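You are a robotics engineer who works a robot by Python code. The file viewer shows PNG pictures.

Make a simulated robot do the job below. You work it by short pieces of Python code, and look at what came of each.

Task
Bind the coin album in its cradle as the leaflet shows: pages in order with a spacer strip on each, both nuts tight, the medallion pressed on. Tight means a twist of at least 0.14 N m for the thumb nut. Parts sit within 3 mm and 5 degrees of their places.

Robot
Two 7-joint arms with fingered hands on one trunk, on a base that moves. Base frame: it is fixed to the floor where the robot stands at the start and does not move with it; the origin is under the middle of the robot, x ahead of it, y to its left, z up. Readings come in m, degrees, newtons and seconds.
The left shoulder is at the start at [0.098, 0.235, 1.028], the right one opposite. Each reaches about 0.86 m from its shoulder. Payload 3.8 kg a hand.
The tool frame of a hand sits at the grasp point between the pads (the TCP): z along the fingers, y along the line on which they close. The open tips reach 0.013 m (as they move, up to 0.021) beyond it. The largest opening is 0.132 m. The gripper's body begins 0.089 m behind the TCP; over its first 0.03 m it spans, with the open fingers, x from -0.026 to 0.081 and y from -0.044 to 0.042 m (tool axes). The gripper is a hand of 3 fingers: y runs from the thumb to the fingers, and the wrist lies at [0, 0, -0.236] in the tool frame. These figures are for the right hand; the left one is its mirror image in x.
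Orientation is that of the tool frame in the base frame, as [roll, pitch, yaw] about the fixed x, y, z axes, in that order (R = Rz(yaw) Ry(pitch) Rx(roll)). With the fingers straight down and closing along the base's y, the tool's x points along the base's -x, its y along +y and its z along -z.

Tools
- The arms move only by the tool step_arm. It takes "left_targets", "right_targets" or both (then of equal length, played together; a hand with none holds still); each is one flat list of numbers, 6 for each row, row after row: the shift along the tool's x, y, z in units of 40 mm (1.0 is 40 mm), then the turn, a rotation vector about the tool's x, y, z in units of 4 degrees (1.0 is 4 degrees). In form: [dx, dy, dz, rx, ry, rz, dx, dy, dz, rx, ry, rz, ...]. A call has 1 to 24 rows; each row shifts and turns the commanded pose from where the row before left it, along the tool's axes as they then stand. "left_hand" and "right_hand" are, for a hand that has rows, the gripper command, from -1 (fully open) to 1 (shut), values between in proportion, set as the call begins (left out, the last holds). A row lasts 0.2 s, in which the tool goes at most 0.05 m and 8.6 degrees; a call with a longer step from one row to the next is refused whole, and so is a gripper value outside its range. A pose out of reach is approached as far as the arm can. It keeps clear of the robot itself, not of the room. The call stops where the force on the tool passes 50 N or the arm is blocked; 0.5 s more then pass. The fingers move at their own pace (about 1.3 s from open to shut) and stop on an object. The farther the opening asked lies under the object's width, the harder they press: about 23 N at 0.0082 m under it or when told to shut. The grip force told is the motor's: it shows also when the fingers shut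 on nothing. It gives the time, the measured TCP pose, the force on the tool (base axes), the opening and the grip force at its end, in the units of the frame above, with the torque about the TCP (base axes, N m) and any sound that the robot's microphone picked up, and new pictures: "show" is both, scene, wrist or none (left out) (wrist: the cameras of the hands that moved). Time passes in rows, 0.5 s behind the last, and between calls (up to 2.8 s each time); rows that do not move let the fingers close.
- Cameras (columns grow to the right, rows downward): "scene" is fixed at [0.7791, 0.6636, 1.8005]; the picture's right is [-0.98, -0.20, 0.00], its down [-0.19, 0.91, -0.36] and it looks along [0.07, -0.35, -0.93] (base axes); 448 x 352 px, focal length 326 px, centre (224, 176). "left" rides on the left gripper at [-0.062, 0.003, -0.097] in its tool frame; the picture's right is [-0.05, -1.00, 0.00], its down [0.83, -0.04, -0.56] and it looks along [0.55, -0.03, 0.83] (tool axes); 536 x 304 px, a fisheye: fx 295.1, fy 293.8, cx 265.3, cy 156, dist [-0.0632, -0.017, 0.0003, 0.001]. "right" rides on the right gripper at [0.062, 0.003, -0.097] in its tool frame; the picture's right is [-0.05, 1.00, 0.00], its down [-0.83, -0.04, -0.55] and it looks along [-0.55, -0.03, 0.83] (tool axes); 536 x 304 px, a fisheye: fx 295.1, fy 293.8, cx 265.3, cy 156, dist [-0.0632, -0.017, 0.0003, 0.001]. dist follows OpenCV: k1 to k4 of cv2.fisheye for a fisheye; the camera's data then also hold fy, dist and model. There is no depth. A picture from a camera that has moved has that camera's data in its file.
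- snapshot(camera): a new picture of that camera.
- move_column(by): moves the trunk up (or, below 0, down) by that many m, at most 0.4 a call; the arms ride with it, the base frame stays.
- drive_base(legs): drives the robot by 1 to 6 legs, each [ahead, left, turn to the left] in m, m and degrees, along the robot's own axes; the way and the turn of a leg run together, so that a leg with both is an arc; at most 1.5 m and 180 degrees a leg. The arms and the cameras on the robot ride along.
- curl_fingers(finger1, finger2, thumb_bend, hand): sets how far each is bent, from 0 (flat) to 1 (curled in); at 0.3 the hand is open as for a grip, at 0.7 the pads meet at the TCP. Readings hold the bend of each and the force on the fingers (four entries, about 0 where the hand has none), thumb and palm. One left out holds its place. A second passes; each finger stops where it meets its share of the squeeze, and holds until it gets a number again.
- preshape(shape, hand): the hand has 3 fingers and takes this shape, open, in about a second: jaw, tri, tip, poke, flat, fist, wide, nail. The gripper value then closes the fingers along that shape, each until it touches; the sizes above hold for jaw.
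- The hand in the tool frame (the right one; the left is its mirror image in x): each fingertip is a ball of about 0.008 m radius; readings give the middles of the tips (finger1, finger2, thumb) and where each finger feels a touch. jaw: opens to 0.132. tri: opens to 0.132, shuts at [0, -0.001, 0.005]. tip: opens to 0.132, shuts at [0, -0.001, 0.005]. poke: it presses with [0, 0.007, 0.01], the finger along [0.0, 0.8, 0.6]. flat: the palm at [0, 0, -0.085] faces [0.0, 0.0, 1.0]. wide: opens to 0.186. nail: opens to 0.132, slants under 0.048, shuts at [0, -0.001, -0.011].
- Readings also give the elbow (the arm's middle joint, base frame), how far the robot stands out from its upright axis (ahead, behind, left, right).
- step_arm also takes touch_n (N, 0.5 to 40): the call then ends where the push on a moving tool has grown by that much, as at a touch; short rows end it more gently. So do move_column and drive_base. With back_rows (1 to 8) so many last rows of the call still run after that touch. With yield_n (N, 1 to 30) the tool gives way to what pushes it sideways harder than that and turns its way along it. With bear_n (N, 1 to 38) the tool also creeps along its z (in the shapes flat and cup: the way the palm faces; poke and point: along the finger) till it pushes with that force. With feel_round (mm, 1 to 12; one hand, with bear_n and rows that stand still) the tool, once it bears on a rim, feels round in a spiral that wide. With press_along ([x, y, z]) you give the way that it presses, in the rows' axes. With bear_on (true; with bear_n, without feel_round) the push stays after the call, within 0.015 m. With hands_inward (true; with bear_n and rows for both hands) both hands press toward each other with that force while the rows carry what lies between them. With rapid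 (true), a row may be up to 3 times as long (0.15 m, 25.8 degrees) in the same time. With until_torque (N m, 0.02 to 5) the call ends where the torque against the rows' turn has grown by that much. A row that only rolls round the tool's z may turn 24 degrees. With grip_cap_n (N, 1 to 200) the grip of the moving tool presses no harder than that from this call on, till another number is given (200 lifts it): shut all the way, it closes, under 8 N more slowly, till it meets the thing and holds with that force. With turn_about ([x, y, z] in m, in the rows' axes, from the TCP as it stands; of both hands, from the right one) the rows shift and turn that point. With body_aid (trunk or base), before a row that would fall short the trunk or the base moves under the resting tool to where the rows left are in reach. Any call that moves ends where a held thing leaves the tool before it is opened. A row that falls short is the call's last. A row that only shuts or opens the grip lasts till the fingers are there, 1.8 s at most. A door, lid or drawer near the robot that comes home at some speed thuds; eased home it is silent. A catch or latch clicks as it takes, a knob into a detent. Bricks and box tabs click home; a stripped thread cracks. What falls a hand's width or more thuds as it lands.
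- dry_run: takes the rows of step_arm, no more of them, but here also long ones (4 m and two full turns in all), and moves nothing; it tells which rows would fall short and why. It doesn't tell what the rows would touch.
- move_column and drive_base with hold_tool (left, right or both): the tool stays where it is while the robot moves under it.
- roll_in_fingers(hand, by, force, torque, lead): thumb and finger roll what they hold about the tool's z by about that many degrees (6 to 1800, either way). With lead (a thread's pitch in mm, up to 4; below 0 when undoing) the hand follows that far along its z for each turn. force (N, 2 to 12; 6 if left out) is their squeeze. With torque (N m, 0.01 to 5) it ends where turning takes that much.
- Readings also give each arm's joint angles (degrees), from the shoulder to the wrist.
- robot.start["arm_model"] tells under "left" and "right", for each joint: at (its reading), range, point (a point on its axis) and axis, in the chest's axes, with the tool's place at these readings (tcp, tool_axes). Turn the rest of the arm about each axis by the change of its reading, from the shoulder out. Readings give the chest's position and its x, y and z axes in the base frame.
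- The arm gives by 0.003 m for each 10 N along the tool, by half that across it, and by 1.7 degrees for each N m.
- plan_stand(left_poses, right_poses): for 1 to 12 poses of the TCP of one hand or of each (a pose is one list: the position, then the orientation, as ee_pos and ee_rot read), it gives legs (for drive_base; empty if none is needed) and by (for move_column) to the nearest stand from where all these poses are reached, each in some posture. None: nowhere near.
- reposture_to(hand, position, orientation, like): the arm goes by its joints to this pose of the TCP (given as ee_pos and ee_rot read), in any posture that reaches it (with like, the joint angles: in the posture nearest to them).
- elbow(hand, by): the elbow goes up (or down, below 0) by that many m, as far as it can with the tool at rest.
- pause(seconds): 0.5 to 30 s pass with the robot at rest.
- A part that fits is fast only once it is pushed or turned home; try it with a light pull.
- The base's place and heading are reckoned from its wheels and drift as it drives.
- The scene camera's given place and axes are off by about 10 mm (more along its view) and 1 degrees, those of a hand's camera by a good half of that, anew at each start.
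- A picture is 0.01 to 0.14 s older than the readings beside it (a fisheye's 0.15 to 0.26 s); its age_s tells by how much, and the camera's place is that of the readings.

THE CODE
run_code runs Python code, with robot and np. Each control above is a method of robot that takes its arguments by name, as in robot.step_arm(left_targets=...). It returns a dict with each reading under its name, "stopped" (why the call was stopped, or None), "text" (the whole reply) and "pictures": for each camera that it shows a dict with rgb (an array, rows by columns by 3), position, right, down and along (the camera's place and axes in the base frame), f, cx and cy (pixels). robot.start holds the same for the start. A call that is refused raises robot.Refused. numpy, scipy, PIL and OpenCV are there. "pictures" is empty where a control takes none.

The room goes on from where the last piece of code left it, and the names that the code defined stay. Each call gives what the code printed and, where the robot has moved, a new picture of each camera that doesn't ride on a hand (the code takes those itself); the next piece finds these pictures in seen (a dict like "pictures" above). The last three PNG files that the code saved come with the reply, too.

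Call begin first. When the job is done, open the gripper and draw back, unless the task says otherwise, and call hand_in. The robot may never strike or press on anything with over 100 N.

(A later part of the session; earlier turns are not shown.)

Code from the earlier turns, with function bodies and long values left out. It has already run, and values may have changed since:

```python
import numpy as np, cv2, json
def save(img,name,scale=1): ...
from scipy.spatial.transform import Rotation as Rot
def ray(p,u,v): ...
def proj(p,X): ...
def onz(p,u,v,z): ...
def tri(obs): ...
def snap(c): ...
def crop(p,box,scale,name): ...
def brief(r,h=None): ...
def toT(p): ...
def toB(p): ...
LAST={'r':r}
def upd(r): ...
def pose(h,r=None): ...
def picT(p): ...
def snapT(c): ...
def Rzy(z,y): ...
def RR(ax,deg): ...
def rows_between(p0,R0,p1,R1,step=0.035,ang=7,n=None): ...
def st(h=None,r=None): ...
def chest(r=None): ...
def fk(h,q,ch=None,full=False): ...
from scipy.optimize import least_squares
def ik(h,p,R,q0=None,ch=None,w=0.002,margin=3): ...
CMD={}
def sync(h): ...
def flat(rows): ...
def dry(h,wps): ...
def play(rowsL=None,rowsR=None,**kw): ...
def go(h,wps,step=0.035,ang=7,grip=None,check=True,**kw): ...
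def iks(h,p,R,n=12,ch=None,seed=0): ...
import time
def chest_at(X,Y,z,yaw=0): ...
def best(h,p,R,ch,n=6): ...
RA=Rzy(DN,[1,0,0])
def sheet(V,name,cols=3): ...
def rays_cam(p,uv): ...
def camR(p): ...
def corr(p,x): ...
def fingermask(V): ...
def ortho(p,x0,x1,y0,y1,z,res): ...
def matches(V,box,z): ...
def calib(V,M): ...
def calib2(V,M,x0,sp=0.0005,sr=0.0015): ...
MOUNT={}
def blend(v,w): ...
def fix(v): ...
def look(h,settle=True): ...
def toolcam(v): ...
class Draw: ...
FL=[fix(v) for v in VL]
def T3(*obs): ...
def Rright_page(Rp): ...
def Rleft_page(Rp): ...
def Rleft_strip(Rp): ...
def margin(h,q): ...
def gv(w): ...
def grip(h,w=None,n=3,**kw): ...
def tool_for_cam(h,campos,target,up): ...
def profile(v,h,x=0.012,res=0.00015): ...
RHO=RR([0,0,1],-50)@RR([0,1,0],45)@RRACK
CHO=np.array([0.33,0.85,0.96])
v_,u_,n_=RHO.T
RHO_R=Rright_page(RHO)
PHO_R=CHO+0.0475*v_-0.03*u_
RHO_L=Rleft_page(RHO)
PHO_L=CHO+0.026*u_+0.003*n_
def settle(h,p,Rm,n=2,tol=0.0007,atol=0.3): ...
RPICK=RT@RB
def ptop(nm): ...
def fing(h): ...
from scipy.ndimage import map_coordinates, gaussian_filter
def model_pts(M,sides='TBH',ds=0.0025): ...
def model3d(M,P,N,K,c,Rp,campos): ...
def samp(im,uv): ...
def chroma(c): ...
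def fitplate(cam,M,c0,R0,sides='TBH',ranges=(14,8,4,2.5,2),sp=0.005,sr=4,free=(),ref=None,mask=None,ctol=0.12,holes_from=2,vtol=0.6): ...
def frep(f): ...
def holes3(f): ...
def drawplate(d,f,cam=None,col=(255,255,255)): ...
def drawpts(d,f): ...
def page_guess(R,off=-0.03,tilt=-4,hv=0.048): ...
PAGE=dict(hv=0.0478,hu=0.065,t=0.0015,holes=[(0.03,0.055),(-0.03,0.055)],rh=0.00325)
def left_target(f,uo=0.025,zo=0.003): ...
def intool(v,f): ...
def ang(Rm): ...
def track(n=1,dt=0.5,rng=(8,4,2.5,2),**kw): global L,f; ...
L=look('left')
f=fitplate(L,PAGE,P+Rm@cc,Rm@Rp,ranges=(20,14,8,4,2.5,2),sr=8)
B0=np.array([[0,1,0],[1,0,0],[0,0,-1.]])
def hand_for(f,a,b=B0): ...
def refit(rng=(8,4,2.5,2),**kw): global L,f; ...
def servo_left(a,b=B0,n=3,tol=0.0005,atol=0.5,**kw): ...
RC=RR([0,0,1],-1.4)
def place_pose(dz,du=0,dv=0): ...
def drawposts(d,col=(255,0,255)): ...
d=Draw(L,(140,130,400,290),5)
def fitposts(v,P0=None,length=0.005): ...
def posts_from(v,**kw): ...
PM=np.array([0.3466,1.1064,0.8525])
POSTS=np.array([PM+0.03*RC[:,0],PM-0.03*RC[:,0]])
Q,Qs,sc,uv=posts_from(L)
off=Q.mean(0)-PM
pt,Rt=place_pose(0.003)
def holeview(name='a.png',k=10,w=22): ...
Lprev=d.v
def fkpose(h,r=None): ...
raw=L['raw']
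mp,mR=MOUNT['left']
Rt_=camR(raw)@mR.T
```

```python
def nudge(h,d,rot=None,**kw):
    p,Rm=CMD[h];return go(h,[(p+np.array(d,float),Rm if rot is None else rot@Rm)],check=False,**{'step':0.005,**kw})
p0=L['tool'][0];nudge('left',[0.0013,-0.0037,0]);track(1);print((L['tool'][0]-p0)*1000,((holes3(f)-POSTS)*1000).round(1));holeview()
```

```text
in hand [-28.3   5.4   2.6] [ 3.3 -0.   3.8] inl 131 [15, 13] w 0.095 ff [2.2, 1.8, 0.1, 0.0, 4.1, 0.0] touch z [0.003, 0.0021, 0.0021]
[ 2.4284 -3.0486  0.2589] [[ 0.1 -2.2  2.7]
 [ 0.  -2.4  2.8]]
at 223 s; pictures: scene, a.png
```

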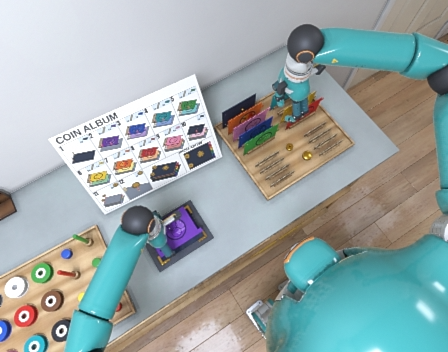

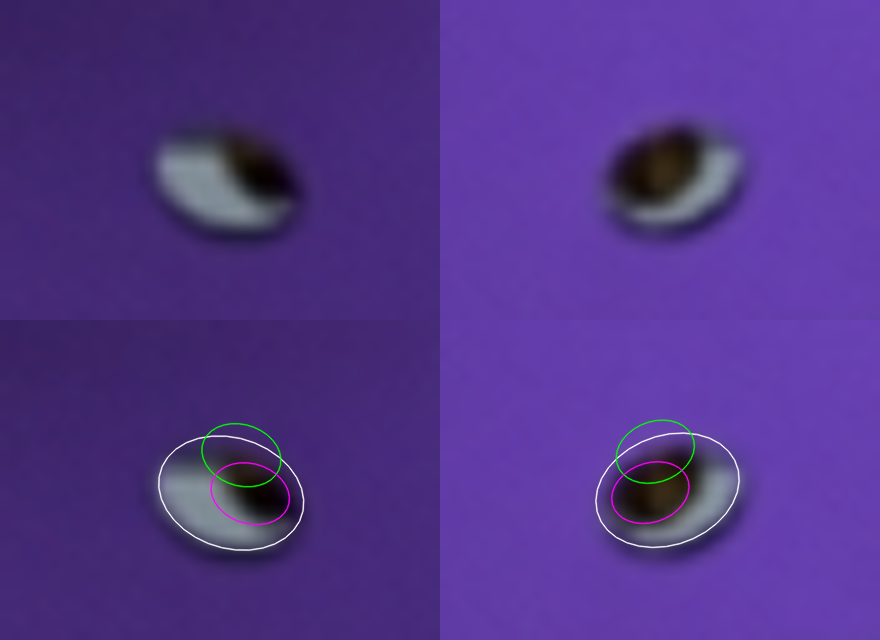

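```python
p0=L['tool'][0];nudge('left',[-0.0005,0.0024,-0.0032],step=0.002);track(1);print((L['tool'][0]-p0)*1000,((holes3(f)-POSTS)*1000).round(1));holeview()
```

```text
in hand [-28.3   5.1   2.4] [ 3.6 -0.2  3.5] inl 129 [13, 20] w 0.095 ff [2.3, 1.7, 0.0, 0.0, 4.1, 0.1] touch z [0.0031, 0.0008, 0.0016]
[-0.534   1.9897 -3.3378] [[-0.5 -0.3  0. ]
 [-0.5 -0.2 -0.2]]
at 225 s; pictures: scene, a.png
```

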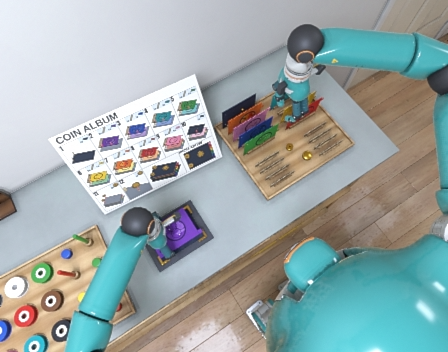

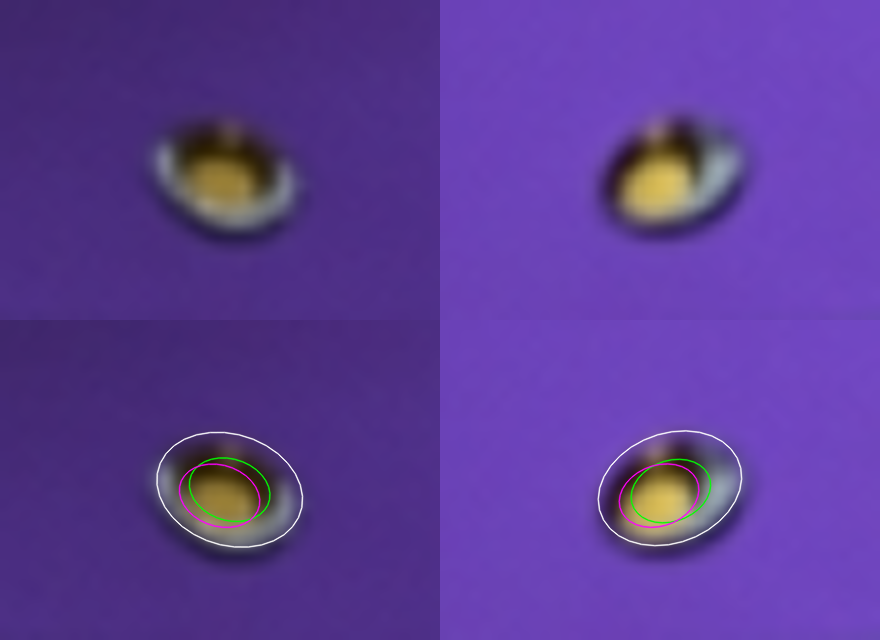

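```python
def herr(): return (holes3(f)-POSTS)
for zt in(0.8465,0.838,0.830,0.8222):
    e=herr().mean(0);dz=zt-(PM[2]+e[2])
    r=nudge('left',[-0.6*e[0],-0.6*e[1],dz],step=0.003,touch_n=2.5);track(1);print((herr()*1000).round(1).tolist(),toT(r['left_contact_force']).round(1))
    if r['stopped']: break
d=Draw(L,None,2);drawplate(d,f);drawposts(d);d.save('a.png')
```

```text
in hand [-28.    5.9   7.2] [16.8 -2.6  3.6] inl 132 [20, 12] w 0.0922 ff [2.8, 1.0, 0.1, 0.0, 4.2, 0.0] touch z [0.0018, -0.0046, 0.0021]
[[-0.6, -1.2, 2.8], [-0.5, -0.9, -0.3]] [ 0.4 -0.4 -0.4]
STOPPED stopped in row 6 (left hand): the force on the tool changed by as much as was asked; the commanded pose now lies on the row's line, as far along as the tool got
in hand [-31.3   5.2  -0.8] [21.3 -0.6  0.7] inl 126 [18, 14] w 0.0866 ff [2.7, 2.5, 0.0, 0.1, 5.4, 0.1] touch z [-0.0072, -0.0178, -0.01]
[[2.1, -7.9, 0.3], [2.3, -4.9, -0.5]] [ 0.4 -0.2  1.5]
at 229 s; pictures: scene, a.png
```

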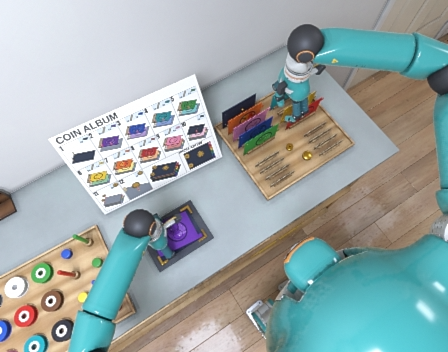

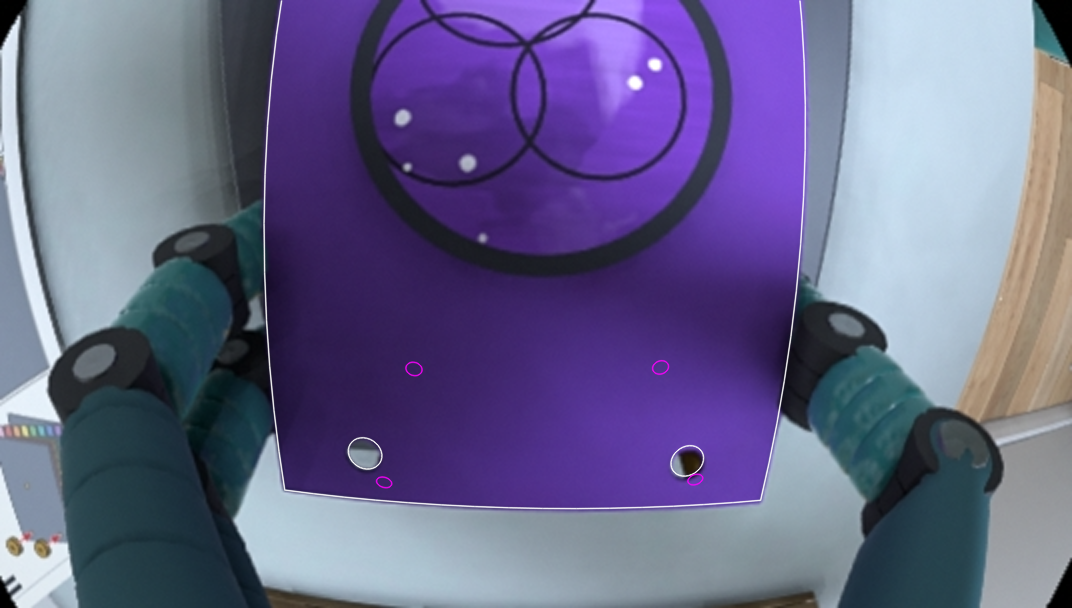

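```python
CMD['left']=L['tool'];nudge('left',[0,0,0.012],step=0.003);track(1)
nudge('left',[0,0,0.06],step=0.008);track(1)
a,b=intool(L,f);pt,Rt=hand_for(dict(c=CHO,R=RHO),a,b)
CMD['left']=L['tool'];r=go('left',[(pt,Rt)],step=0.015,ang=3);track(1);st('left')
def right_for(f,uo=-0.031,depth=0.006,tilt=3.5):
    Rg=Rright_page(f['R']@RR([0,1,0],tilt));return f['c']+(f['M']['hv']-depth)*f['R'][:,0]+uo*f['R'][:,1]+0.0008*f['R'][:,2]-0.004*Rg[:,2],Rg
pgr,Rg=right_for(f)
go('right',[(pgr-0.08*Rg[:,2],Rg),(pgr-0.025*Rg[:,2],Rg)],step=0.02);R=look('right');track(1)
d2=Draw(R,None,1.6);drawplate(d2,f);d=Draw(L,None,1.6);drawplate(d,f);save(np.vstack([d.im,d2.im]),'a.png')
```

```text
in hand [-31.2   5.3  -0.6] [20.9 -0.6  0.7] inl 130 [18, 20] w 0.0866 ff [2.8, 2.5, 0.0, 0.0, 5.5, 0.1] touch z [-0.0071, -0.0166, -0.0115]
in hand [-31.    5.2  -0.6] [21.1 -0.8  0.7] inl 133 [20, 20] w 0.0866 ff [2.8, 2.5, 0.0, 0.0, 5.5, 0.0] touch z [-0.0071, -0.0175, -0.0114]
DRY: left hand would fall short: row 22, 23, 24 (row 22: joint 7 at its end (1 is at the shoulder); short by 0.008 m and 3.0 degrees; another posture of the arm reaches the last pose; with body_aid the robot looks for a place from which the rows are in reach)
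in hand [-31.    5.2  -0.6] [21.1 -0.8  0.7] inl 132 [20, 20] w 0.0866 ff [2.8, 2.5, 0.1, 0.0, 5.5, 0.0] touch z [-0.0071, -0.0169, -0.0106]
left p [0.3427 1.079  0.903 ] z [-0.006 -0.063 -0.998] y [ 0.996 -0.089  0.   ] F [1.  0.3 0. ] w 0.0866 gf 5.7 q [65.3, 67.8, -55.8, 107.8, -94.7, 86.6, -132.0] stop: None
DRY: right hand would fall short: row 8, 9, 10, 11, 12, 13, 14, 15, 16, 17, 18, 19, 20, 21, 22 (row 8: joint 6 at its end (1 is at the shoulder); short by 0.016 m and 4.0 degrees; no clear posture reaches the last pose from here; it does with the base 0.3 m ahead and 0.0 to the left and the trunk moved by -0.15; with body_aid the robot looks for a place from which the rows are in reach)
in hand [-31.    5.2  -0.5] [21.3 -0.9  0.6] inl 135 [20, 20] w 0.0868 ff [3.2, 1.7, 0.1, 0.0, 5.4, 0.0] touch z [-0.0075, -0.017, -0.0107]
at 234 s; pictures: scene, a.png
```

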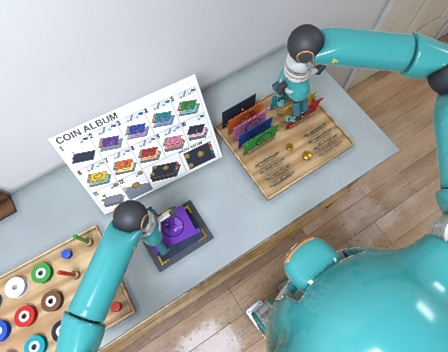

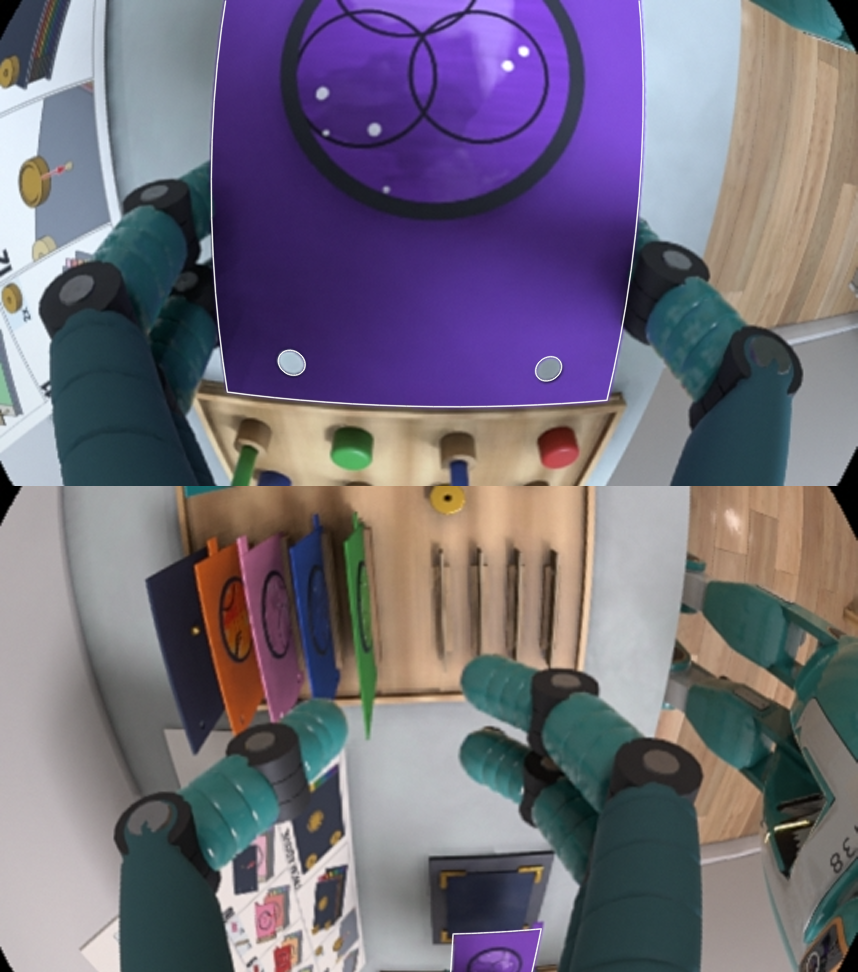

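```python
_go=go
class Halt(Exception): pass
def go(h,wps,soft=False,**kw):
    r=_go(h,wps,**kw)
    if r is None: raise Halt('dry run failed')
    if r['stopped'] and not soft: raise Halt(r['stopped'])
    return r
CMD['left']=L['tool'];r=go('left',[(PHO_L,RHO_L)],step=0.015,ang=3);track(1);st('left')
pgr,Rg=right_for(f)
go('right',[(pgr-0.08*Rg[:,2],Rg),(pgr-0.025*Rg[:,2],Rg)],step=0.02);R=look('right');track(1)
d2=Draw(R,None,1.4);drawplate(d2,f);d=Draw(L,None,1.4);drawplate(d,f);save(np.vstack([d.im,d2.im]),'a.png')
```

```text
in hand [-31.1   5.4  -0.8] [20.5 -0.4  0.7] inl 127 [19, 15] w 0.0868 ff [3.1, 1.7, 0.0, 0.0, 5.4, 0.1] touch z [-0.0067, -0.0166, -0.0109]
left p [0.3465 0.8682 0.9622] z [ 0.452 -0.541 -0.71 ] y [ 0.455 -0.544  0.705] F [-0.   0.1 -0.4] w 0.0868 gf 6.2 q [61.4, 57.6, -54.4, 129.3, -127.9, 58.8, -144.3] stop: None
in hand [-31.1   5.3  -0.8] [20.5 -0.5  0.6] inl 129 [19, 15] w 0.0868 ff [3.1, 1.8, 0.1, 0.0, 5.4, 0.0] touch z [-0.0075, -0.0163, -0.0109]
at 243 s; pictures: scene, a.png
```

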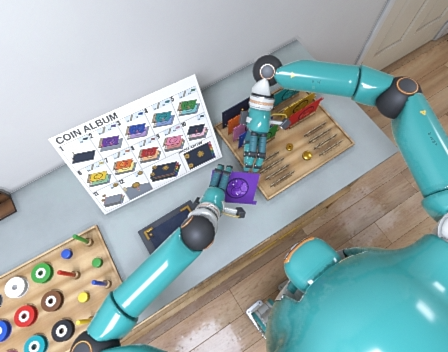

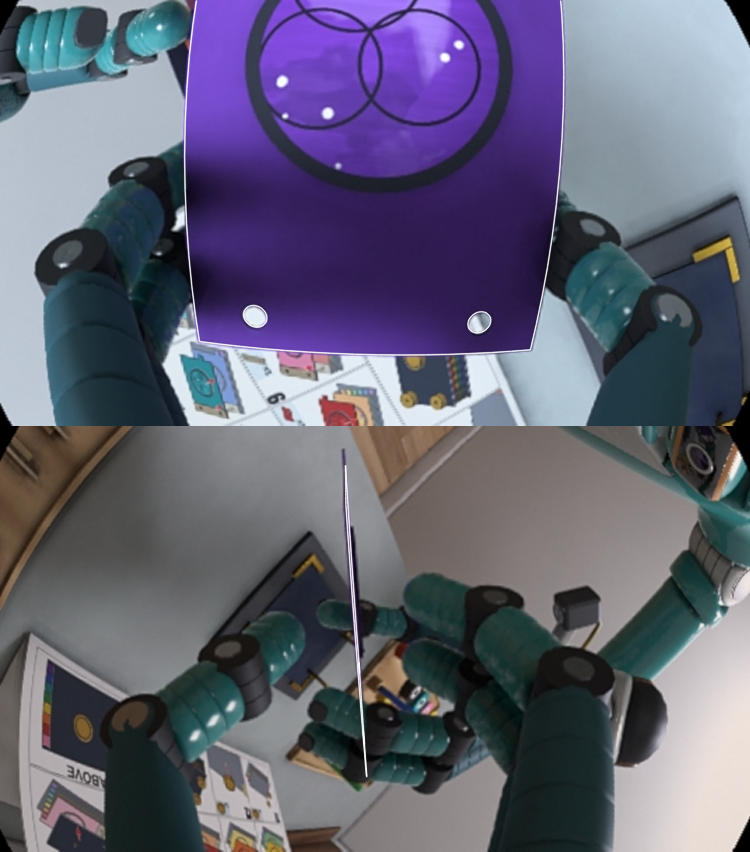

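```python
CMD['right']=R['tool'];pgr,Rg=right_for(f);go('right',[(pgr,Rg)],step=0.005,touch_n=3);fing('right')
r=grip('right',None,n=5,grip_cap_n=200);fing('right');ff=r['right_finger forces'];assert min(ff[0],ff[1],ff[4])>4
r=grip('left',0.132,n=5);track(1,rng=(14,8,4,2.5,2))
R=look('right',False);inR=intool(R,f);print(inR[0])
CMD['left']=L['tool'];go('left',[(L['tool'][0]-0.06*L['tool'][1][:,2],None)],step=0.015)
CMD['right']=R['tool'];go('right',[(PHO_R,RHO_R)],step=0.02,ang=3)
R=look('right');f['c']=R['tool'][0]+R['tool'][1]@inR[0];f['R']=R['tool'][1]@inR[1];refit((14,8,4,2.5,2));frep(f)
AP=np.array([-0.025,0.001,0.006])
servo_left(AP+[0,0,0.02],n=1);grip('left',0.110,n=2);servo_left(AP,n=4);fing('left')
r=grip('left',None,n=6,grip_cap_n=7.5);fing('left');fing('right');track(2,1.0)
```

```text
right w 0.0287 gf 0.1 ff [0.0, 0.1, 0.1, 0.1, 0.1, 0.1] tips [[0.012, 0.0229, 0.006], [-0.0119, 0.0223, 0.0043], [0.0, -0.0247, 0.0041]] F [0.4 0.3 0.1]
right w 0.0001 gf 22.9 ff [10.6, 9.0, 0.0, 0.1, 19.7, 0.0] tips [[0.0119, 0.0051, 0.0047], [-0.0128, 0.0066, 0.0038], [-0.0004, -0.0066, 0.0033]] F [ 0.6 -0.2  0.4]
in hand [-31.4   6.2  -1.2] [21.  -1.9  0.3] inl 141 [20, 17] w 0.1317 ff [0.0, 0.0, 0.0, 0.2, 0.1, 0.0] touch z []
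[-0.0303 -0.0029  0.0455]
fit d(mm) [-1.1  0.7 -0.8] deg [ 0.2 -0.4  0.3] extra [] inl 144 / 145 [20, 20] rms 0.21 sd [0.1 0.1 0.1] [0.2 0.2 0.1]
servo: in hand [-24.4   0.5  27.2] [0.4 0.1 0.7] inl 144 [20, 20] rms 0.27
servo: in hand [-24.6   1.5   6.4] [ 0.2  0.1 -0. ] inl 144 [18, 18] rms 0.24
left w 0.108 gf 0.1 ff [0.0, 0.0, 0.0, 0.0, 0.1, 0.1] tips [[-0.0123, 0.0636, 0.0057], [0.0119, 0.0632, 0.005], [0.0, -0.0638, 0.0036]] F [-1.2  0.5 -0.1]
left w 0.0808 gf 7.4 ff [3.8, 2.5, 0.1, 0.0, 3.9, 0.1] tips [[-0.0114, 0.0493, 0.0053], [0.0116, 0.0471, 0.0058], [0.0001, -0.0486, 0.0051]] F [0.9 0.4 2.7]
right w 0.0001 gf 23.1 ff [12.0, 8.0, 0.0, 0.0, 20.2, 0.0] tips [[0.0116, 0.0048, 0.0036], [-0.0121, 0.0073, 0.005], [-0.0004, -0.0066, 0.0033]] F [-1.5  0.9 -0.8]
in hand [-28.4  -3.2  10.2] [ 1.5 -5.5  5.1] inl 123 [19, 17] w 0.0807 ff [3.8, 2.6, 0.0, 0.0, 4.0, 0.0] touch z [0.0055, 0.0064, 0.0133]
in hand [-28.4  -3.3  10.2] [ 1.3 -5.4  5. ] inl 125 [20, 18] w 0.0806 ff [3.9, 2.5, 0.1, 0.1, 4.1, 0.0] touch z [0.0056, 0.0056, 0.014]
at 267 s; pictures: scene
```

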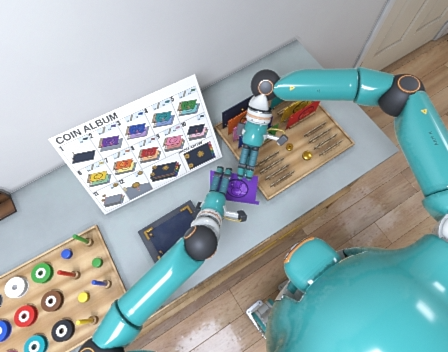

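```python
r=grip('left',0.125,n=4);track(1,rng=(20,14,8,4,2.5,2))
R=look('right',False);inR=intool(R,f);print(inR);fing('right');print(LAST['r']['right_touch'])
def depth_right(f,R):
    a,b=intool(R,f);tips=R['tips'];return [round(float((f['M']['hv']-(t-a)@b[:,0])*1000),1) for t in tips]
print(depth_right(f,R))
d2=Draw(R,None,1.4);drawplate(d2,f);d=Draw(L,None,1.4);drawplate(d,f);save(np.vstack([d.im,d2.im]),'a.png')
```

```text
in hand [-24.8   1.1   8.7] [ 1.3 -3.7  0.8] inl 148 [20, 20] w 0.1247 ff [0.0, 0.0, 0.0, 0.0, 0.1, 0.1] touch z []
(array([-0.0295, -0.0054,  0.0473]), array([[-0.0328, -0.9977,  0.0587],
       [ 0.1649,  0.0525,  0.9849],
       [-0.9858,  0.042 ,  0.1628]]))
right w 0.0001 gf 23.0 ff [11.7, 9.8, 0.0, 0.1, 21.6, 0.0] tips [[0.0116, 0.0048, 0.0036], [-0.0121, 0.0066, 0.0054], [-0.0004, -0.0066, 0.0033]] F [-0.1 -0.6  0.2]
[[0.0115, 0.0005, 0.0036], [-0.0116, 0.0012, 0.0045], [-0.0003, -0.0007, 0.0043]]
[4.3, 5.0, 5.5]
at 269 s; pictures: scene, a.png
```

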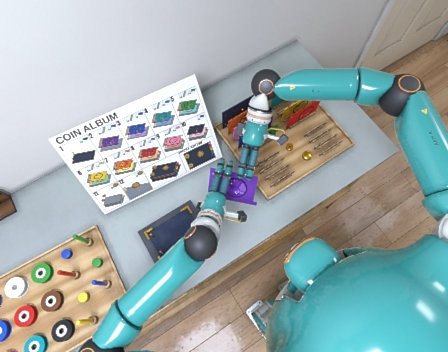

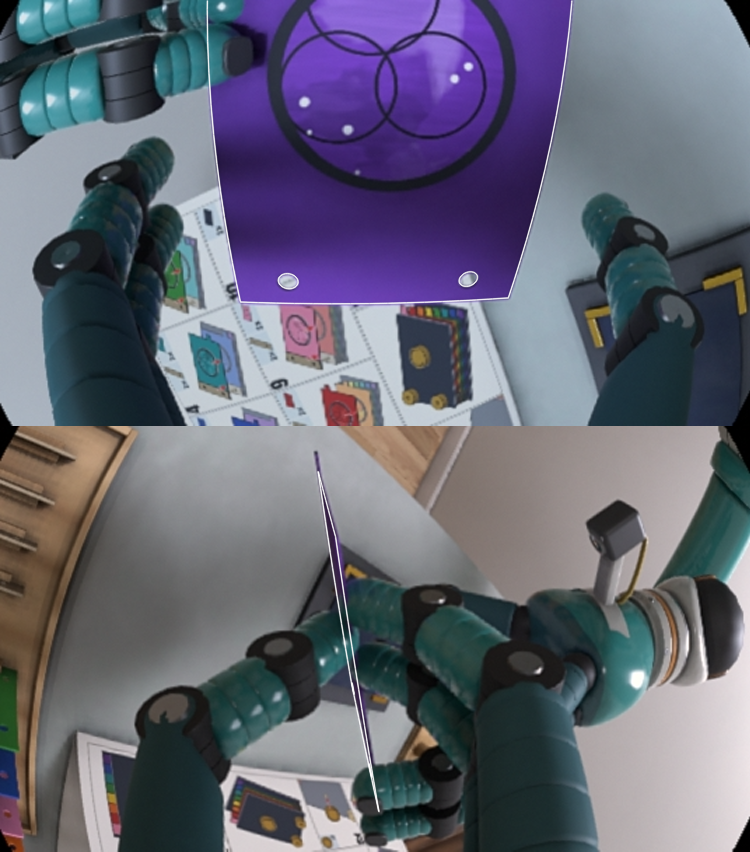

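```python
BP=RR([1,0,0],4)@B0;AP=np.array([-0.025,0.002,0.0012]);print(BP[:,0])
servo_left(AP,BP,n=2);grip('left',0.110,n=2);servo_left(AP,BP,n=4);fing('left')
r=grip('left',None,n=6,grip_cap_n=7);fing('left');fing('right');track(2,1.0)
```

```text
[0.     0.9976 0.0698]
servo: in hand [-25.4   2.5   1. ] [-0.6  0.1  0.1] inl 142 [18, 19] rms 0.24
servo: in hand [-24.2   2.8   1.1] [-0.1  0.1  0.1] inl 142 [19, 19] rms 0.26
left w 0.1104 gf 0.0 ff [0.0, 0.0, 0.0, 0.0, 0.0, 0.1] tips [[-0.0124, 0.0628, 0.0051], [0.0121, 0.0622, 0.0057], [0.0007, -0.0637, 0.0042]] F [-0.6  0.1  0.4]
left w 0.092 gf 6.9 ff [2.7, 3.7, 0.0, 0.1, 5.7, 0.0] tips [[-0.0123, 0.0552, 0.0063], [0.0117, 0.054, 0.0054], [-0.0003, -0.0522, 0.0038]] F [2.  0.  0.2]
right w 0.0001 gf 22.8 ff [10.9, 9.8, 0.1, 0.0, 21.0, 0.0] tips [[0.0116, 0.0048, 0.0036], [-0.0121, 0.0066, 0.0054], [-0.0004, -0.0066, 0.0033]] F [-0.3  0.1  0.2]
in hand [-25.6   1.6   0.2] [0.3 4.8 1.4] inl 125 [18, 19] w 0.092 ff [2.7, 3.8, 0.0, 0.0, 5.8, 0.1] touch z [0.0058, 0.0051, -0.0024]
in hand [-25.5   1.6   0.2] [0.3 4.8 1.4] inl 125 [17, 20] w 0.092 ff [2.7, 3.6, 0.0, 0.0, 5.9, 0.0] touch z [0.0048, 0.005, -0.0031]
at 282 s; pictures: scene
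```

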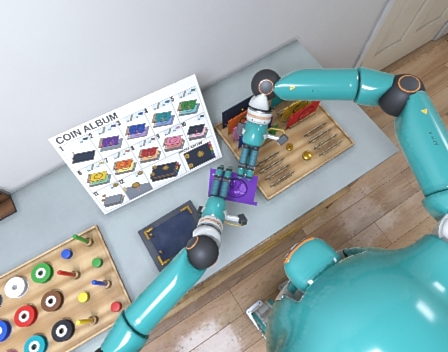

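```python
def left_ok():
    r=LAST['r'];ff=r['left_finger forces'];t=r.get('left_touch',[])
    return len(t)>=3 and min(ff[0],ff[1],ff[4])>0.8 and max(t[0][2],t[1][2])<0.0078 and t[2][2]<0.005 and min(t[0][2],t[1][2])>-0.002
assert left_ok()
r=grip('right',0.012,n=3);track(2,1.0,rng=(14,8,4,2.5,2));assert left_ok()
grip('right',0.03,n=2)
go('right',[(CMD['right'][0]+0.05*v_,None),([0.40,0.62,1.05],RPICK)],step=0.02);track(1)
CMD['left']=L['tool']
p1,R1=place_pose(0.09,-0.06);p2,_=place_pose(0.03,-0.02)
go('left',[(p1,R1),(p2,R1)],step=0.018,ang=4);track(1)
CMD['left']=L['tool'];go('left',[place_pose(0.008,-0.0075)],step=0.008);track(1);print((herr()*1000).round(1));holeview()
```

```text
in hand [-25.6   1.4   1. ] [2.2 4.8 1.4] inl 131 [18, 20] w 0.0919 ff [2.4, 3.6, 0.0, 0.1, 6.0, 0.1] touch z [0.005, 0.0048, -0.0036]
in hand [-25.6   1.4   1. ] [2.2 4.8 1.4] inl 131 [19, 19] w 0.0919 ff [2.4, 3.6, 0.0, 0.0, 6.0, 0.1] touch z [0.0059, 0.005, -0.0024]
in hand [-25.6   1.4   1.1] [2.3 4.8 1.4] inl 137 [19, 20] w 0.0919 ff [2.4, 3.6, 0.0, 0.0, 6.0, 0.0] touch z [0.0051, 0.004, -0.0031]
pose error [-0.0016  0.0024 -0.0012] 0.1633129434005568
in hand [-25.6   1.4   2. ] [4.8 4.8 1.4] inl 146 [17, 20] w 0.092 ff [2.4, 3.5, 0.1, 0.0, 6.0, 0.0] touch z [0.0059, 0.0039, -0.0029]
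in hand [-25.6   1.3   2. ] [4.9 4.8 1.4] inl 138 [10, 19] w 0.092 ff [2.4, 3.5, 0.1, 0.0, 5.9, 0.0] touch z [0.0042, 0.0038, -0.0039]
[[-0.4 -7.6  8.4]
 [-0.4 -7.7  8.4]]
at 297 s; pictures: scene, a.png
```

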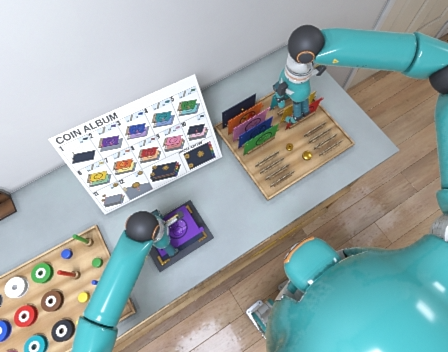

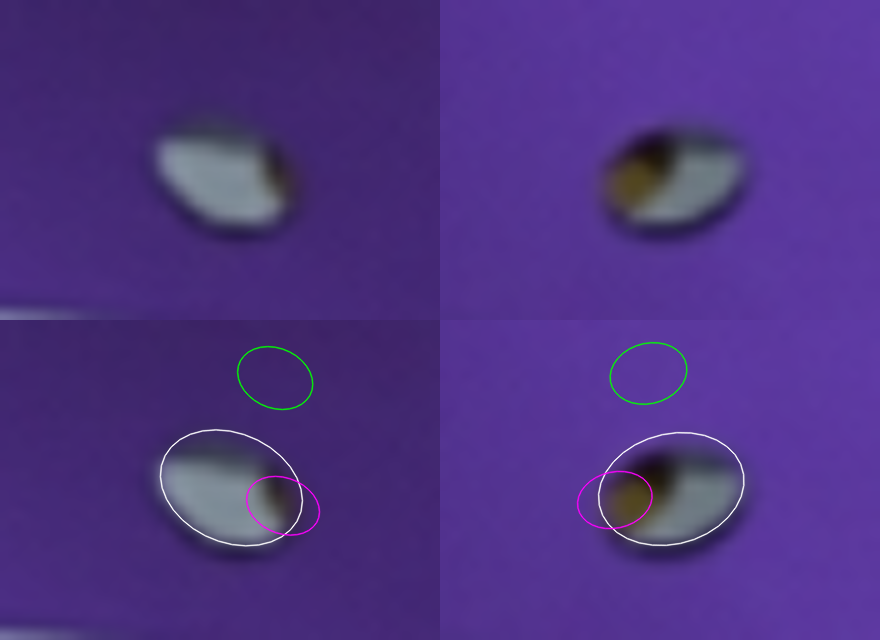

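```python
from scipy.optimize import minimize
def sg(x,w=0.00008): return 1/(1+np.exp(-np.clip(x/w,-30,30)))
def throughfit(L,f,prior=None,sxy=0.001,sz=0.0008,show=None,bg=None):
    Hs=holes3(f);Rp=f['R'];n=Rp[:,2];t=f['M']['t'];rh=f['M']['rh'];o=L['position'];C=camR(L);im=L['rgb'].astype(float);SS=3;pat=[]
    prior=POSTS if prior is None else prior
    for hh in Hs:
        u=np.round(proj(L,hh)).astype(int);w,h=12,11
        xs=u[0]-w-0.5+(np.arange((2*w+1)*SS)+.5)/SS;ys=u[1]-h-0.5+(np.arange((2*h+1)*SS)+.5)/SS
        G=np.stack(np.meshgrid(xs,ys),-1);D=(rays_cam(L,G.reshape(-1,2))@C.T).reshape(*G.shape[:2],3)
        obs=im[u[1]-h:u[1]+h+1,u[0]-w:u[0]+w+1]
        pc=np.median(np.r_[obs[0],obs[-1],obs[:,0],obs[:,-1]],0)
        tb=samp(im,proj(L,hh+Rp[:,1]*0.0135)[None])[0] if bg is None else np.array(bg,float)
        pat.append((D,obs,pc,tb))
    def render(k,dp,dh):
        D,obs,pc,tb=pat[k];hh=Hs[k]+Rp[:,:2]@dh;p=prior[k]+dp;dn=D@n
        def inh(s): X=o+D*(((hh+s*n-o)@n)/dn)[...,None];return sg(rh-np.linalg.norm(X-hh-s*n,axis=-1))
        it,ib=inh(t/2),inh(-t/2)
        def seg(z0,z1):
            A=(o+D*((z0-o[2])/D[...,2])[...,None])[...,:2]-p[:2];B=(o+D*((z1-o[2])/D[...,2])[...,None])[...,:2]-p[:2];E=B-A
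            s=np.clip(-(A*E).sum(-1)/np.maximum((E*E).sum(-1),1e-14),0,1);return np.linalg.norm(A+s[...,None]*E,axis=-1)
        top=sg(0.0016-seg(p[2],p[2]-1e-5));body=np.maximum(top,sg(0.0021-seg(p[2]-0.0006,p[2]-0.03)))
        zt=hh[2]+t/2
        above=np.maximum(top,sg(0.0021-seg(p[2]-0.0006,min(zt,p[2]-0.00061))))*sg(p[2]-zt,0.0002)
        if p[2]>hh[2]-t/2: vis=np.maximum(it*np.maximum(ib,np.maximum(top,sg(0.0021-seg(p[2],hh[2]-t/2)))),above)
        else: vis=it*ib
        mp_=body*vis;mt=top*vis;mtab=it*ib*(1-body);mw=np.clip(it*(1-ib)*(1-mp_),0,1);mpg=np.clip(1-mp_-mtab-mw,0,1)
        A=np.stack([mpg,mw,mtab,mp_-mt,mt],-1);A=gaussian_filter(A,(0.8*SS,0.8*SS,0));A=A.reshape(A.shape[0]//SS,SS,A.shape[1]//SS,SS,5).mean((1,3)).reshape(-1,5)
        c0=np.array([pc,pc*0.45,tb,[40,30,10],[130,105,40]]);lam=np.array([1,1,2.5,0.5,0.25])
        Aa=np.vstack([A,np.diag(lam)]);ba=np.vstack([obs.reshape(-1,3),c0*lam[:,None]]);col=np.linalg.lstsq(Aa,ba,rcond=None)[0]
        return (Aa@col-ba).ravel(),(A@col).reshape(obs.shape)
    def res(x):
        dy=x[5]*RC[:,1]
        return np.r_[render(0,x[:3]+dy,x[3:5])[0]/25,render(1,x[:3]-dy,x[3:5])[0]/25,x[:2]/sxy,x[2]/sz,x[3:5]/0.0003,x[5]/0.0004]
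    best=None
    for x0 in([0,0,0],[.001,0,0],[-.001,0,0],[0,.0012,0],[0,-.0012,0]):
        s=least_squares(lambda y:res(y/1000),np.r_[x0,0,0,0]*1000+1e-3,diff_step=None,max_nfev=12)
        if best is None or s.cost<best.cost: best=s
    x=best.x/1000;sd=np.sqrt(np.diag(np.linalg.inv(best.jac.T@best.jac)))
    dy=x[5]*RC[:,1];Pp=prior+x[:3]+np.array([dy,-dy]);Hh=Hs+Rp[:,:2]@x[3:5]
    if show:
        rows=[np.hstack([pat[k][1] for k in(0,1)]),np.hstack([render(k,x[:3]+dy*(1-2*k),x[3:5])[1] for k in(0,1)])]
        save(cv2.resize(np.clip(np.hstack(rows),0,255).astype(np.uint8),None,fx=9,fy=9,interpolation=cv2.INTER_CUBIC),show)
    return Hh-Pp,x,sd,best.cost
t0=time.time();e,x,sd,c=throughfit(L,f,show='a.png');print((e*1000).round(2),(x*1000).round(2),sd.round(2),c,time.time()-t0)
```

```text
[[ 0.69 -6.55  8.36]
 [ 0.68 -6.84  8.35]] [-0.92 -0.35  0.06  0.12  0.62 -0.12] [0.06 0.21 0.21 0.04 0.03 0.1 ] 195.84761779312817 3.5685417652130127
at 297 s; pictures: a.png
```

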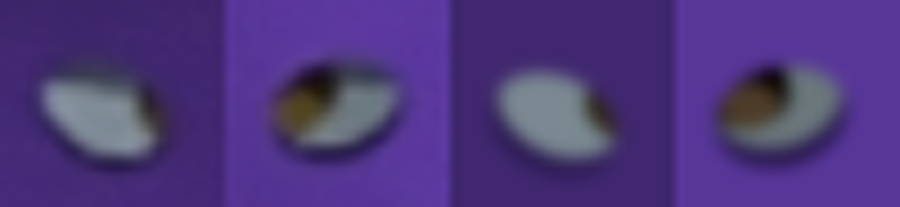

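```python
def qtrack(rng=(4,2.5,2)):
    global L,f
    a,b=intool(L,f);L=look('left');P,Rm=L['tool'];f=fitplate(L,f['M'],P+Rm@a,Rm@b,ranges=rng,holes_from=0,**f.get('kw',{}));return intool(L,f)
def tiltdiff(b0,b): return np.degrees(np.arccos(np.clip(b0[:,2]@b[:,2],-1,1)))
def thread(stages=((-2.6,3.0),(-1.1,1.5),(-0.3,0.2),(0,-1.3),(0,-3.0)),tol=0.5,maxit=14):
    b0=intool(L,f)[1];e=throughfit(L,f)[0].mean(0)*1000;i=0;CMD['left']=L['tool']
    for it in range(maxit):
        tg=np.array([0,*stages[i]]);d=tg-e
        nudge('left',d/1000,step=0.002);a,b=qtrack();E,x,sd,c=throughfit(L,f,show='a.png');e=E.mean(0)*1000;td=tiltdiff(b0,b)
        print(i,'cmd',d.round(1),'e',e.round(1),'yaw',round((E[0,1]-E[1,1])*1000,1),'read',(herr().mean(0)*1000).round(1),'tilt %.1f'%td,'cost %.0f'%c)
        if td>1.8: print('page shifted');return False
        lat=np.hypot(e[0],(e[1]-tg[1])+(0.9*(e[2]-tg[2]) if i<2 else 0))
        if lat<tol or i>=3:
            i+=1
            if i==len(stages): return True
    return False
ok=thread();print(ok);holeview('b.png',k=7)
```

```text
0 cmd [-0.7  4.1 -5.4] e [-0.1 -3.   3. ] yaw -0.2 read [-0.5 -4.5  3.8] tilt 0.4 cost 213
1 cmd [ 0.1  1.9 -1.5] e [ 0.1 -1.7  0.8] yaw 0.0 read [-0.6 -2.9  0.6] tilt 0.7 cost 204
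1 cmd [-0.1  0.6  0.7] e [-0.3 -1.5  2.1] yaw 0.1 read [-1.7 -1.9  2. ] tilt 0.5 cost 141
2 cmd [ 0.3  1.2 -1.9] e [-0.3 -0.3  0.9] yaw -0.1 read [-0.9 -0.2  0.6] tilt 0.9 cost 76
3 cmd [ 0.3  0.3 -2.2] e [ 0.6  0.4 -1.2] yaw 0.4 read [ 0.6 -0.5 -0.9] tilt 0.2 cost 159
4 cmd [-0.6 -0.4 -1.8] e [-0.6 -0.4 -2.9] yaw 0.1 read [-1.5 -0.7 -2.5] tilt 0.7 cost 231
True
at 305 s; pictures: scene, a.png, b.png
```

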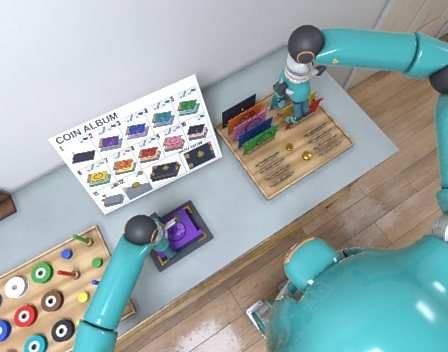

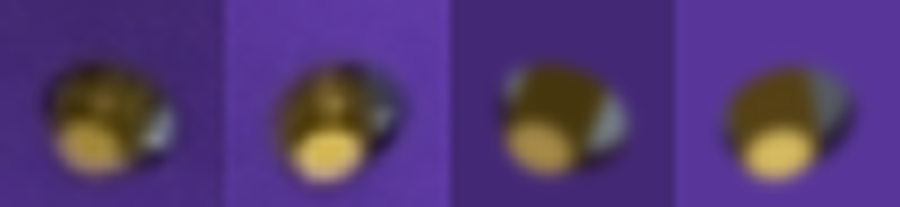

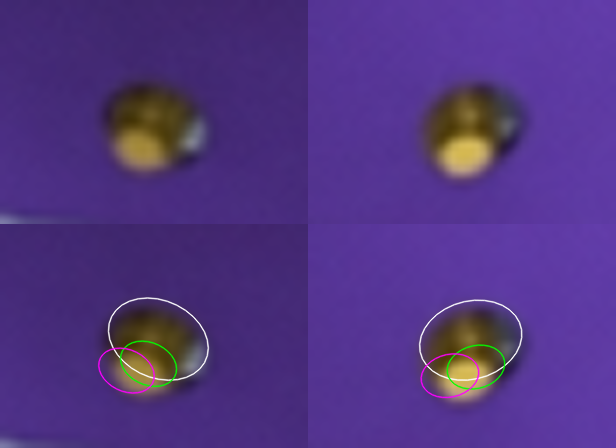

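```python
BIAS=np.array([0.0007,0.0005,0])
def tip_low():
    P,Rm=L['tool'];return min((P+Rm@np.array(t))[2] for t in L['tips'])-0.0105
def slide(zfloor=0.8095,zstop=0.0,stepmm=6,maxtilt=4):
    b0=intool(L,f)[1]
    for it in range(10):
        e=herr().mean(0)+BIAS;room=min(tip_low()-zfloor,PM[2]+e[2]-zstop)
        if room<0.001: return True
        r=nudge('left',[-0.5*e[0],-0.5*e[1],-min(room,stepmm/1000)],step=0.002,touch_n=2.5,soft=True);a,b=qtrack((8,4,2.5,2));td=tiltdiff(b0,b)
        print(((herr().mean(0)+BIAS)*1000).round(1),'tilt %.1f'%td,'tip %.4f'%tip_low(),toT(r['left_contact_force']).round(1),f['n'])
        if td>maxtilt or r['stopped']: return False
    return False
print(slide())
d=Draw(L,None,1.8);drawplate(d,f);drawposts(d);d.save('a.png')
```

```text
[ 0.  -0.5 -4.9] tilt 6.2 tip 0.8242 [-0.4  0.8  0.2] 132
False
at 306 s; pictures: scene, a.png
```

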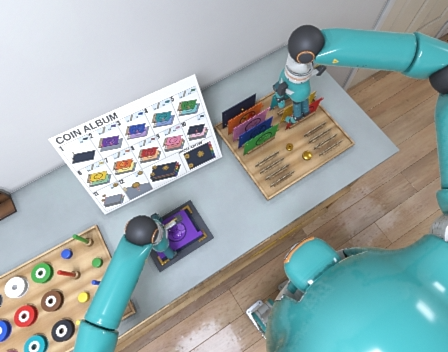

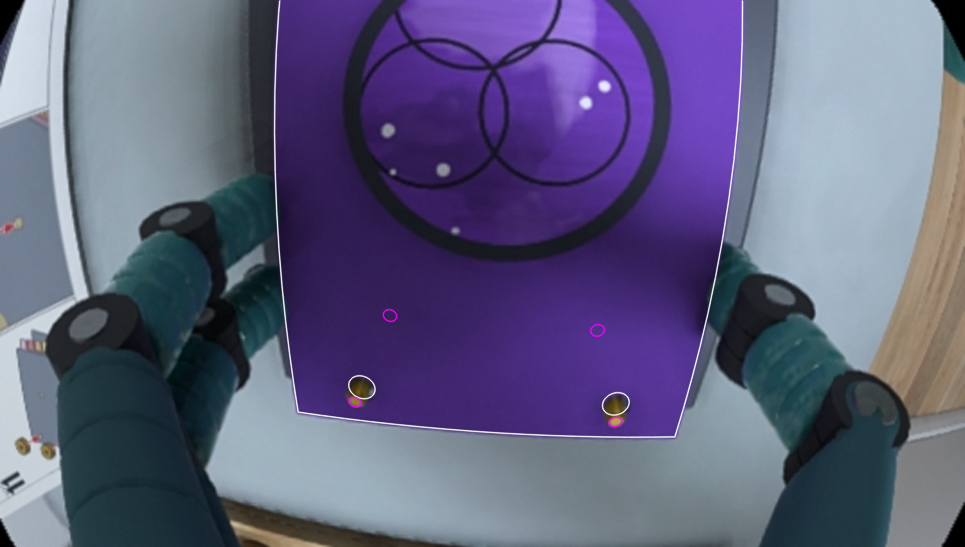

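```python
track(1);E,x,sd,c=throughfit(L,f,show='a.png');print((E*1000).round(1),(x*1000).round(1),c,np.degrees(Rot.from_matrix(RC.T@f['R']).as_rotvec()));holeview('b.png',k=9,w=26)
```

```text
in hand [-25.3   1.3   4. ] [11.7  4.   1.1] inl 132 [12, 13] w 0.0916 ff [2.8, 2.9, 0.1, 0.1, 5.7, 0.0] touch z [0.0048, 0.0011, -0.0045]
[[-0.5 -0.3 -4.7]
 [-0.5 -0.2 -5.5]] [-0.2 -0.4  0.3 -0.1  0.4  0. ] 285.8155763666765 [ 6.8624 -0.8356  0.0034]
at 307 s; pictures: scene, a.png, b.png
```

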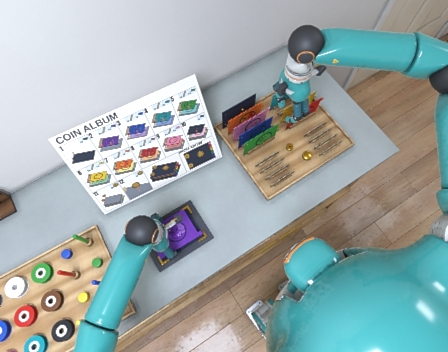

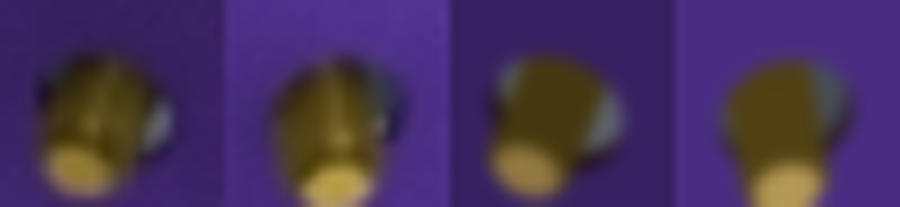

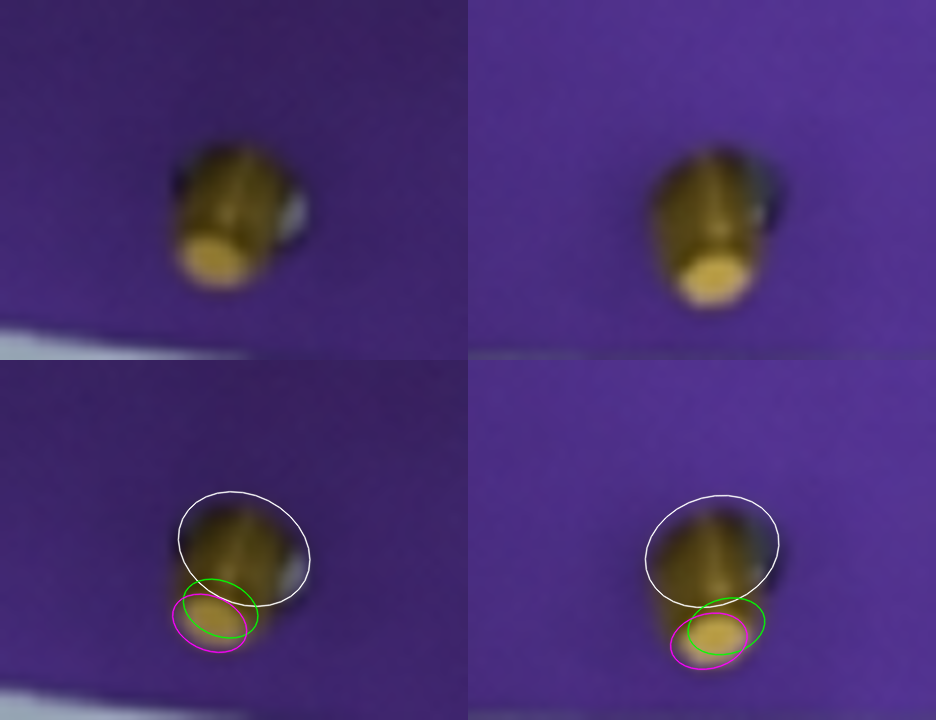

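```python
for i in range(3):
    room=tip_low()-0.8098
    if room<0.001: break
    r=nudge('left',[0.0003 if i==0 else 0,0.0003 if i==0 else 0,-min(room,0.005)],step=0.002,touch_n=3,soft=True);track(1,rng=(12,8,4,2.5,2))
    print(((herr()+BIAS)*1000).round(1).tolist(),'tip %.4f'%tip_low(),np.degrees(Rot.from_matrix(RC.T@f['R']).as_rotvec()).round(1),toT(r['left_contact_force']).round(1))
    if r['stopped']: break
d=Draw(L,None,1.8);drawplate(d,f);drawposts(d);d.save('a.png')
```

```text
in hand [-25.3   1.3   4.6] [13.5  3.8  1. ] inl 126 [11, 12] w 0.0915 ff [2.7, 2.9, 0.0, 0.1, 5.6, 0.1] touch z [0.0047, -0.0002, -0.0037]
[[0.6, -0.7, -8.0], [0.6, -0.6, -9.1]] tip 0.8194 [ 8.8 -1.1 -0. ] [-0.5 -0.4 -0.5]
in hand [-24.9   1.3   5.4] [16.6  3.7  0.9] inl 126 [14, 11] w 0.0911 ff [2.7, 2.6, 0.0, 0.1, 5.6, 0.0] touch z [0.0054, -0.0009, -0.0039]
[[0.9, 0.1, -11.4], [0.9, 0.1, -12.7]] tip 0.8138 [11.8 -1.3  0.1] [-0.1  0.1  0.2]
in hand [-25.2   1.4   4.5] [14.2  3.6  0.9] inl 129 [13, 12] w 0.0911 ff [2.7, 2.9, 0.0, 0.0, 5.8, 0.0] touch z [0.0048, -0.0008, -0.0031]
[[0.5, 0.2, -17.3], [0.6, 0.2, -18.7]] tip 0.8092 [ 9.3 -1.3  0.1] [-0.7 -0.6  0. ]
at 311 s; pictures: scene, a.png
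```

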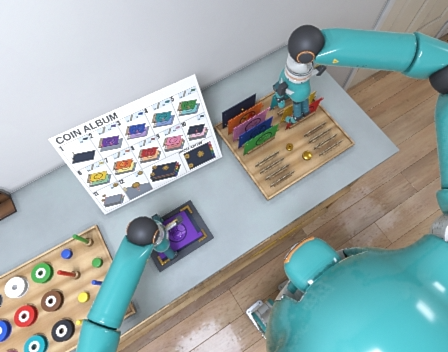

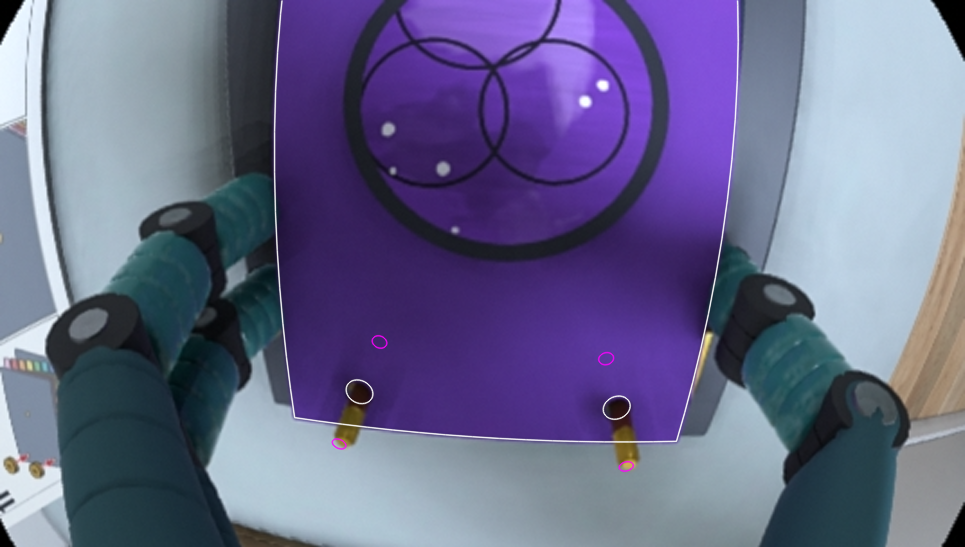

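```python
r=grip('left',0.118,n=4);print(r['stopped'],[l for l in r['text'].split('\n') if 'sound' in l or 'hear' in l])
CMD['left']=L['tool'];nudge('left',[0,0,0.05],step=0.01)
VIEW=(np.array([0.345,1.045,0.90]),RC@RA)
go('left',[VIEW]);L=look('left')
def placed(M,z,**kw):
    g=fitplate(L,M,np.array([PM[0],PM[1],z])-M['holes'][0][1]*RC[:,1],RC,ranges=(6,4,2.5,2),sp=0.003,sr=2,holes_from=9,**kw)
    hh=holes3(g);print('placed: holes',((hh-POSTS)[:,:2]*1000).round(1).tolist(),'z',hh[:,2].round(4),'rot',np.degrees(Rot.from_matrix(RC.T@g['R']).as_rotvec()).round(1),'inl',g['n'],'/',g['tot']);return g
g=placed(PAGE,0.8135,sides='TBHE')
save(L['rgb'],'a.png',2)
```

```text
None []
placed: holes [[0.6, -0.2], [0.6, -0.5]] z [0.8127 0.8122] rot [-0.  -0.4  0.3] inl 134 / 134
at 316 s; pictures: scene, a.png
```

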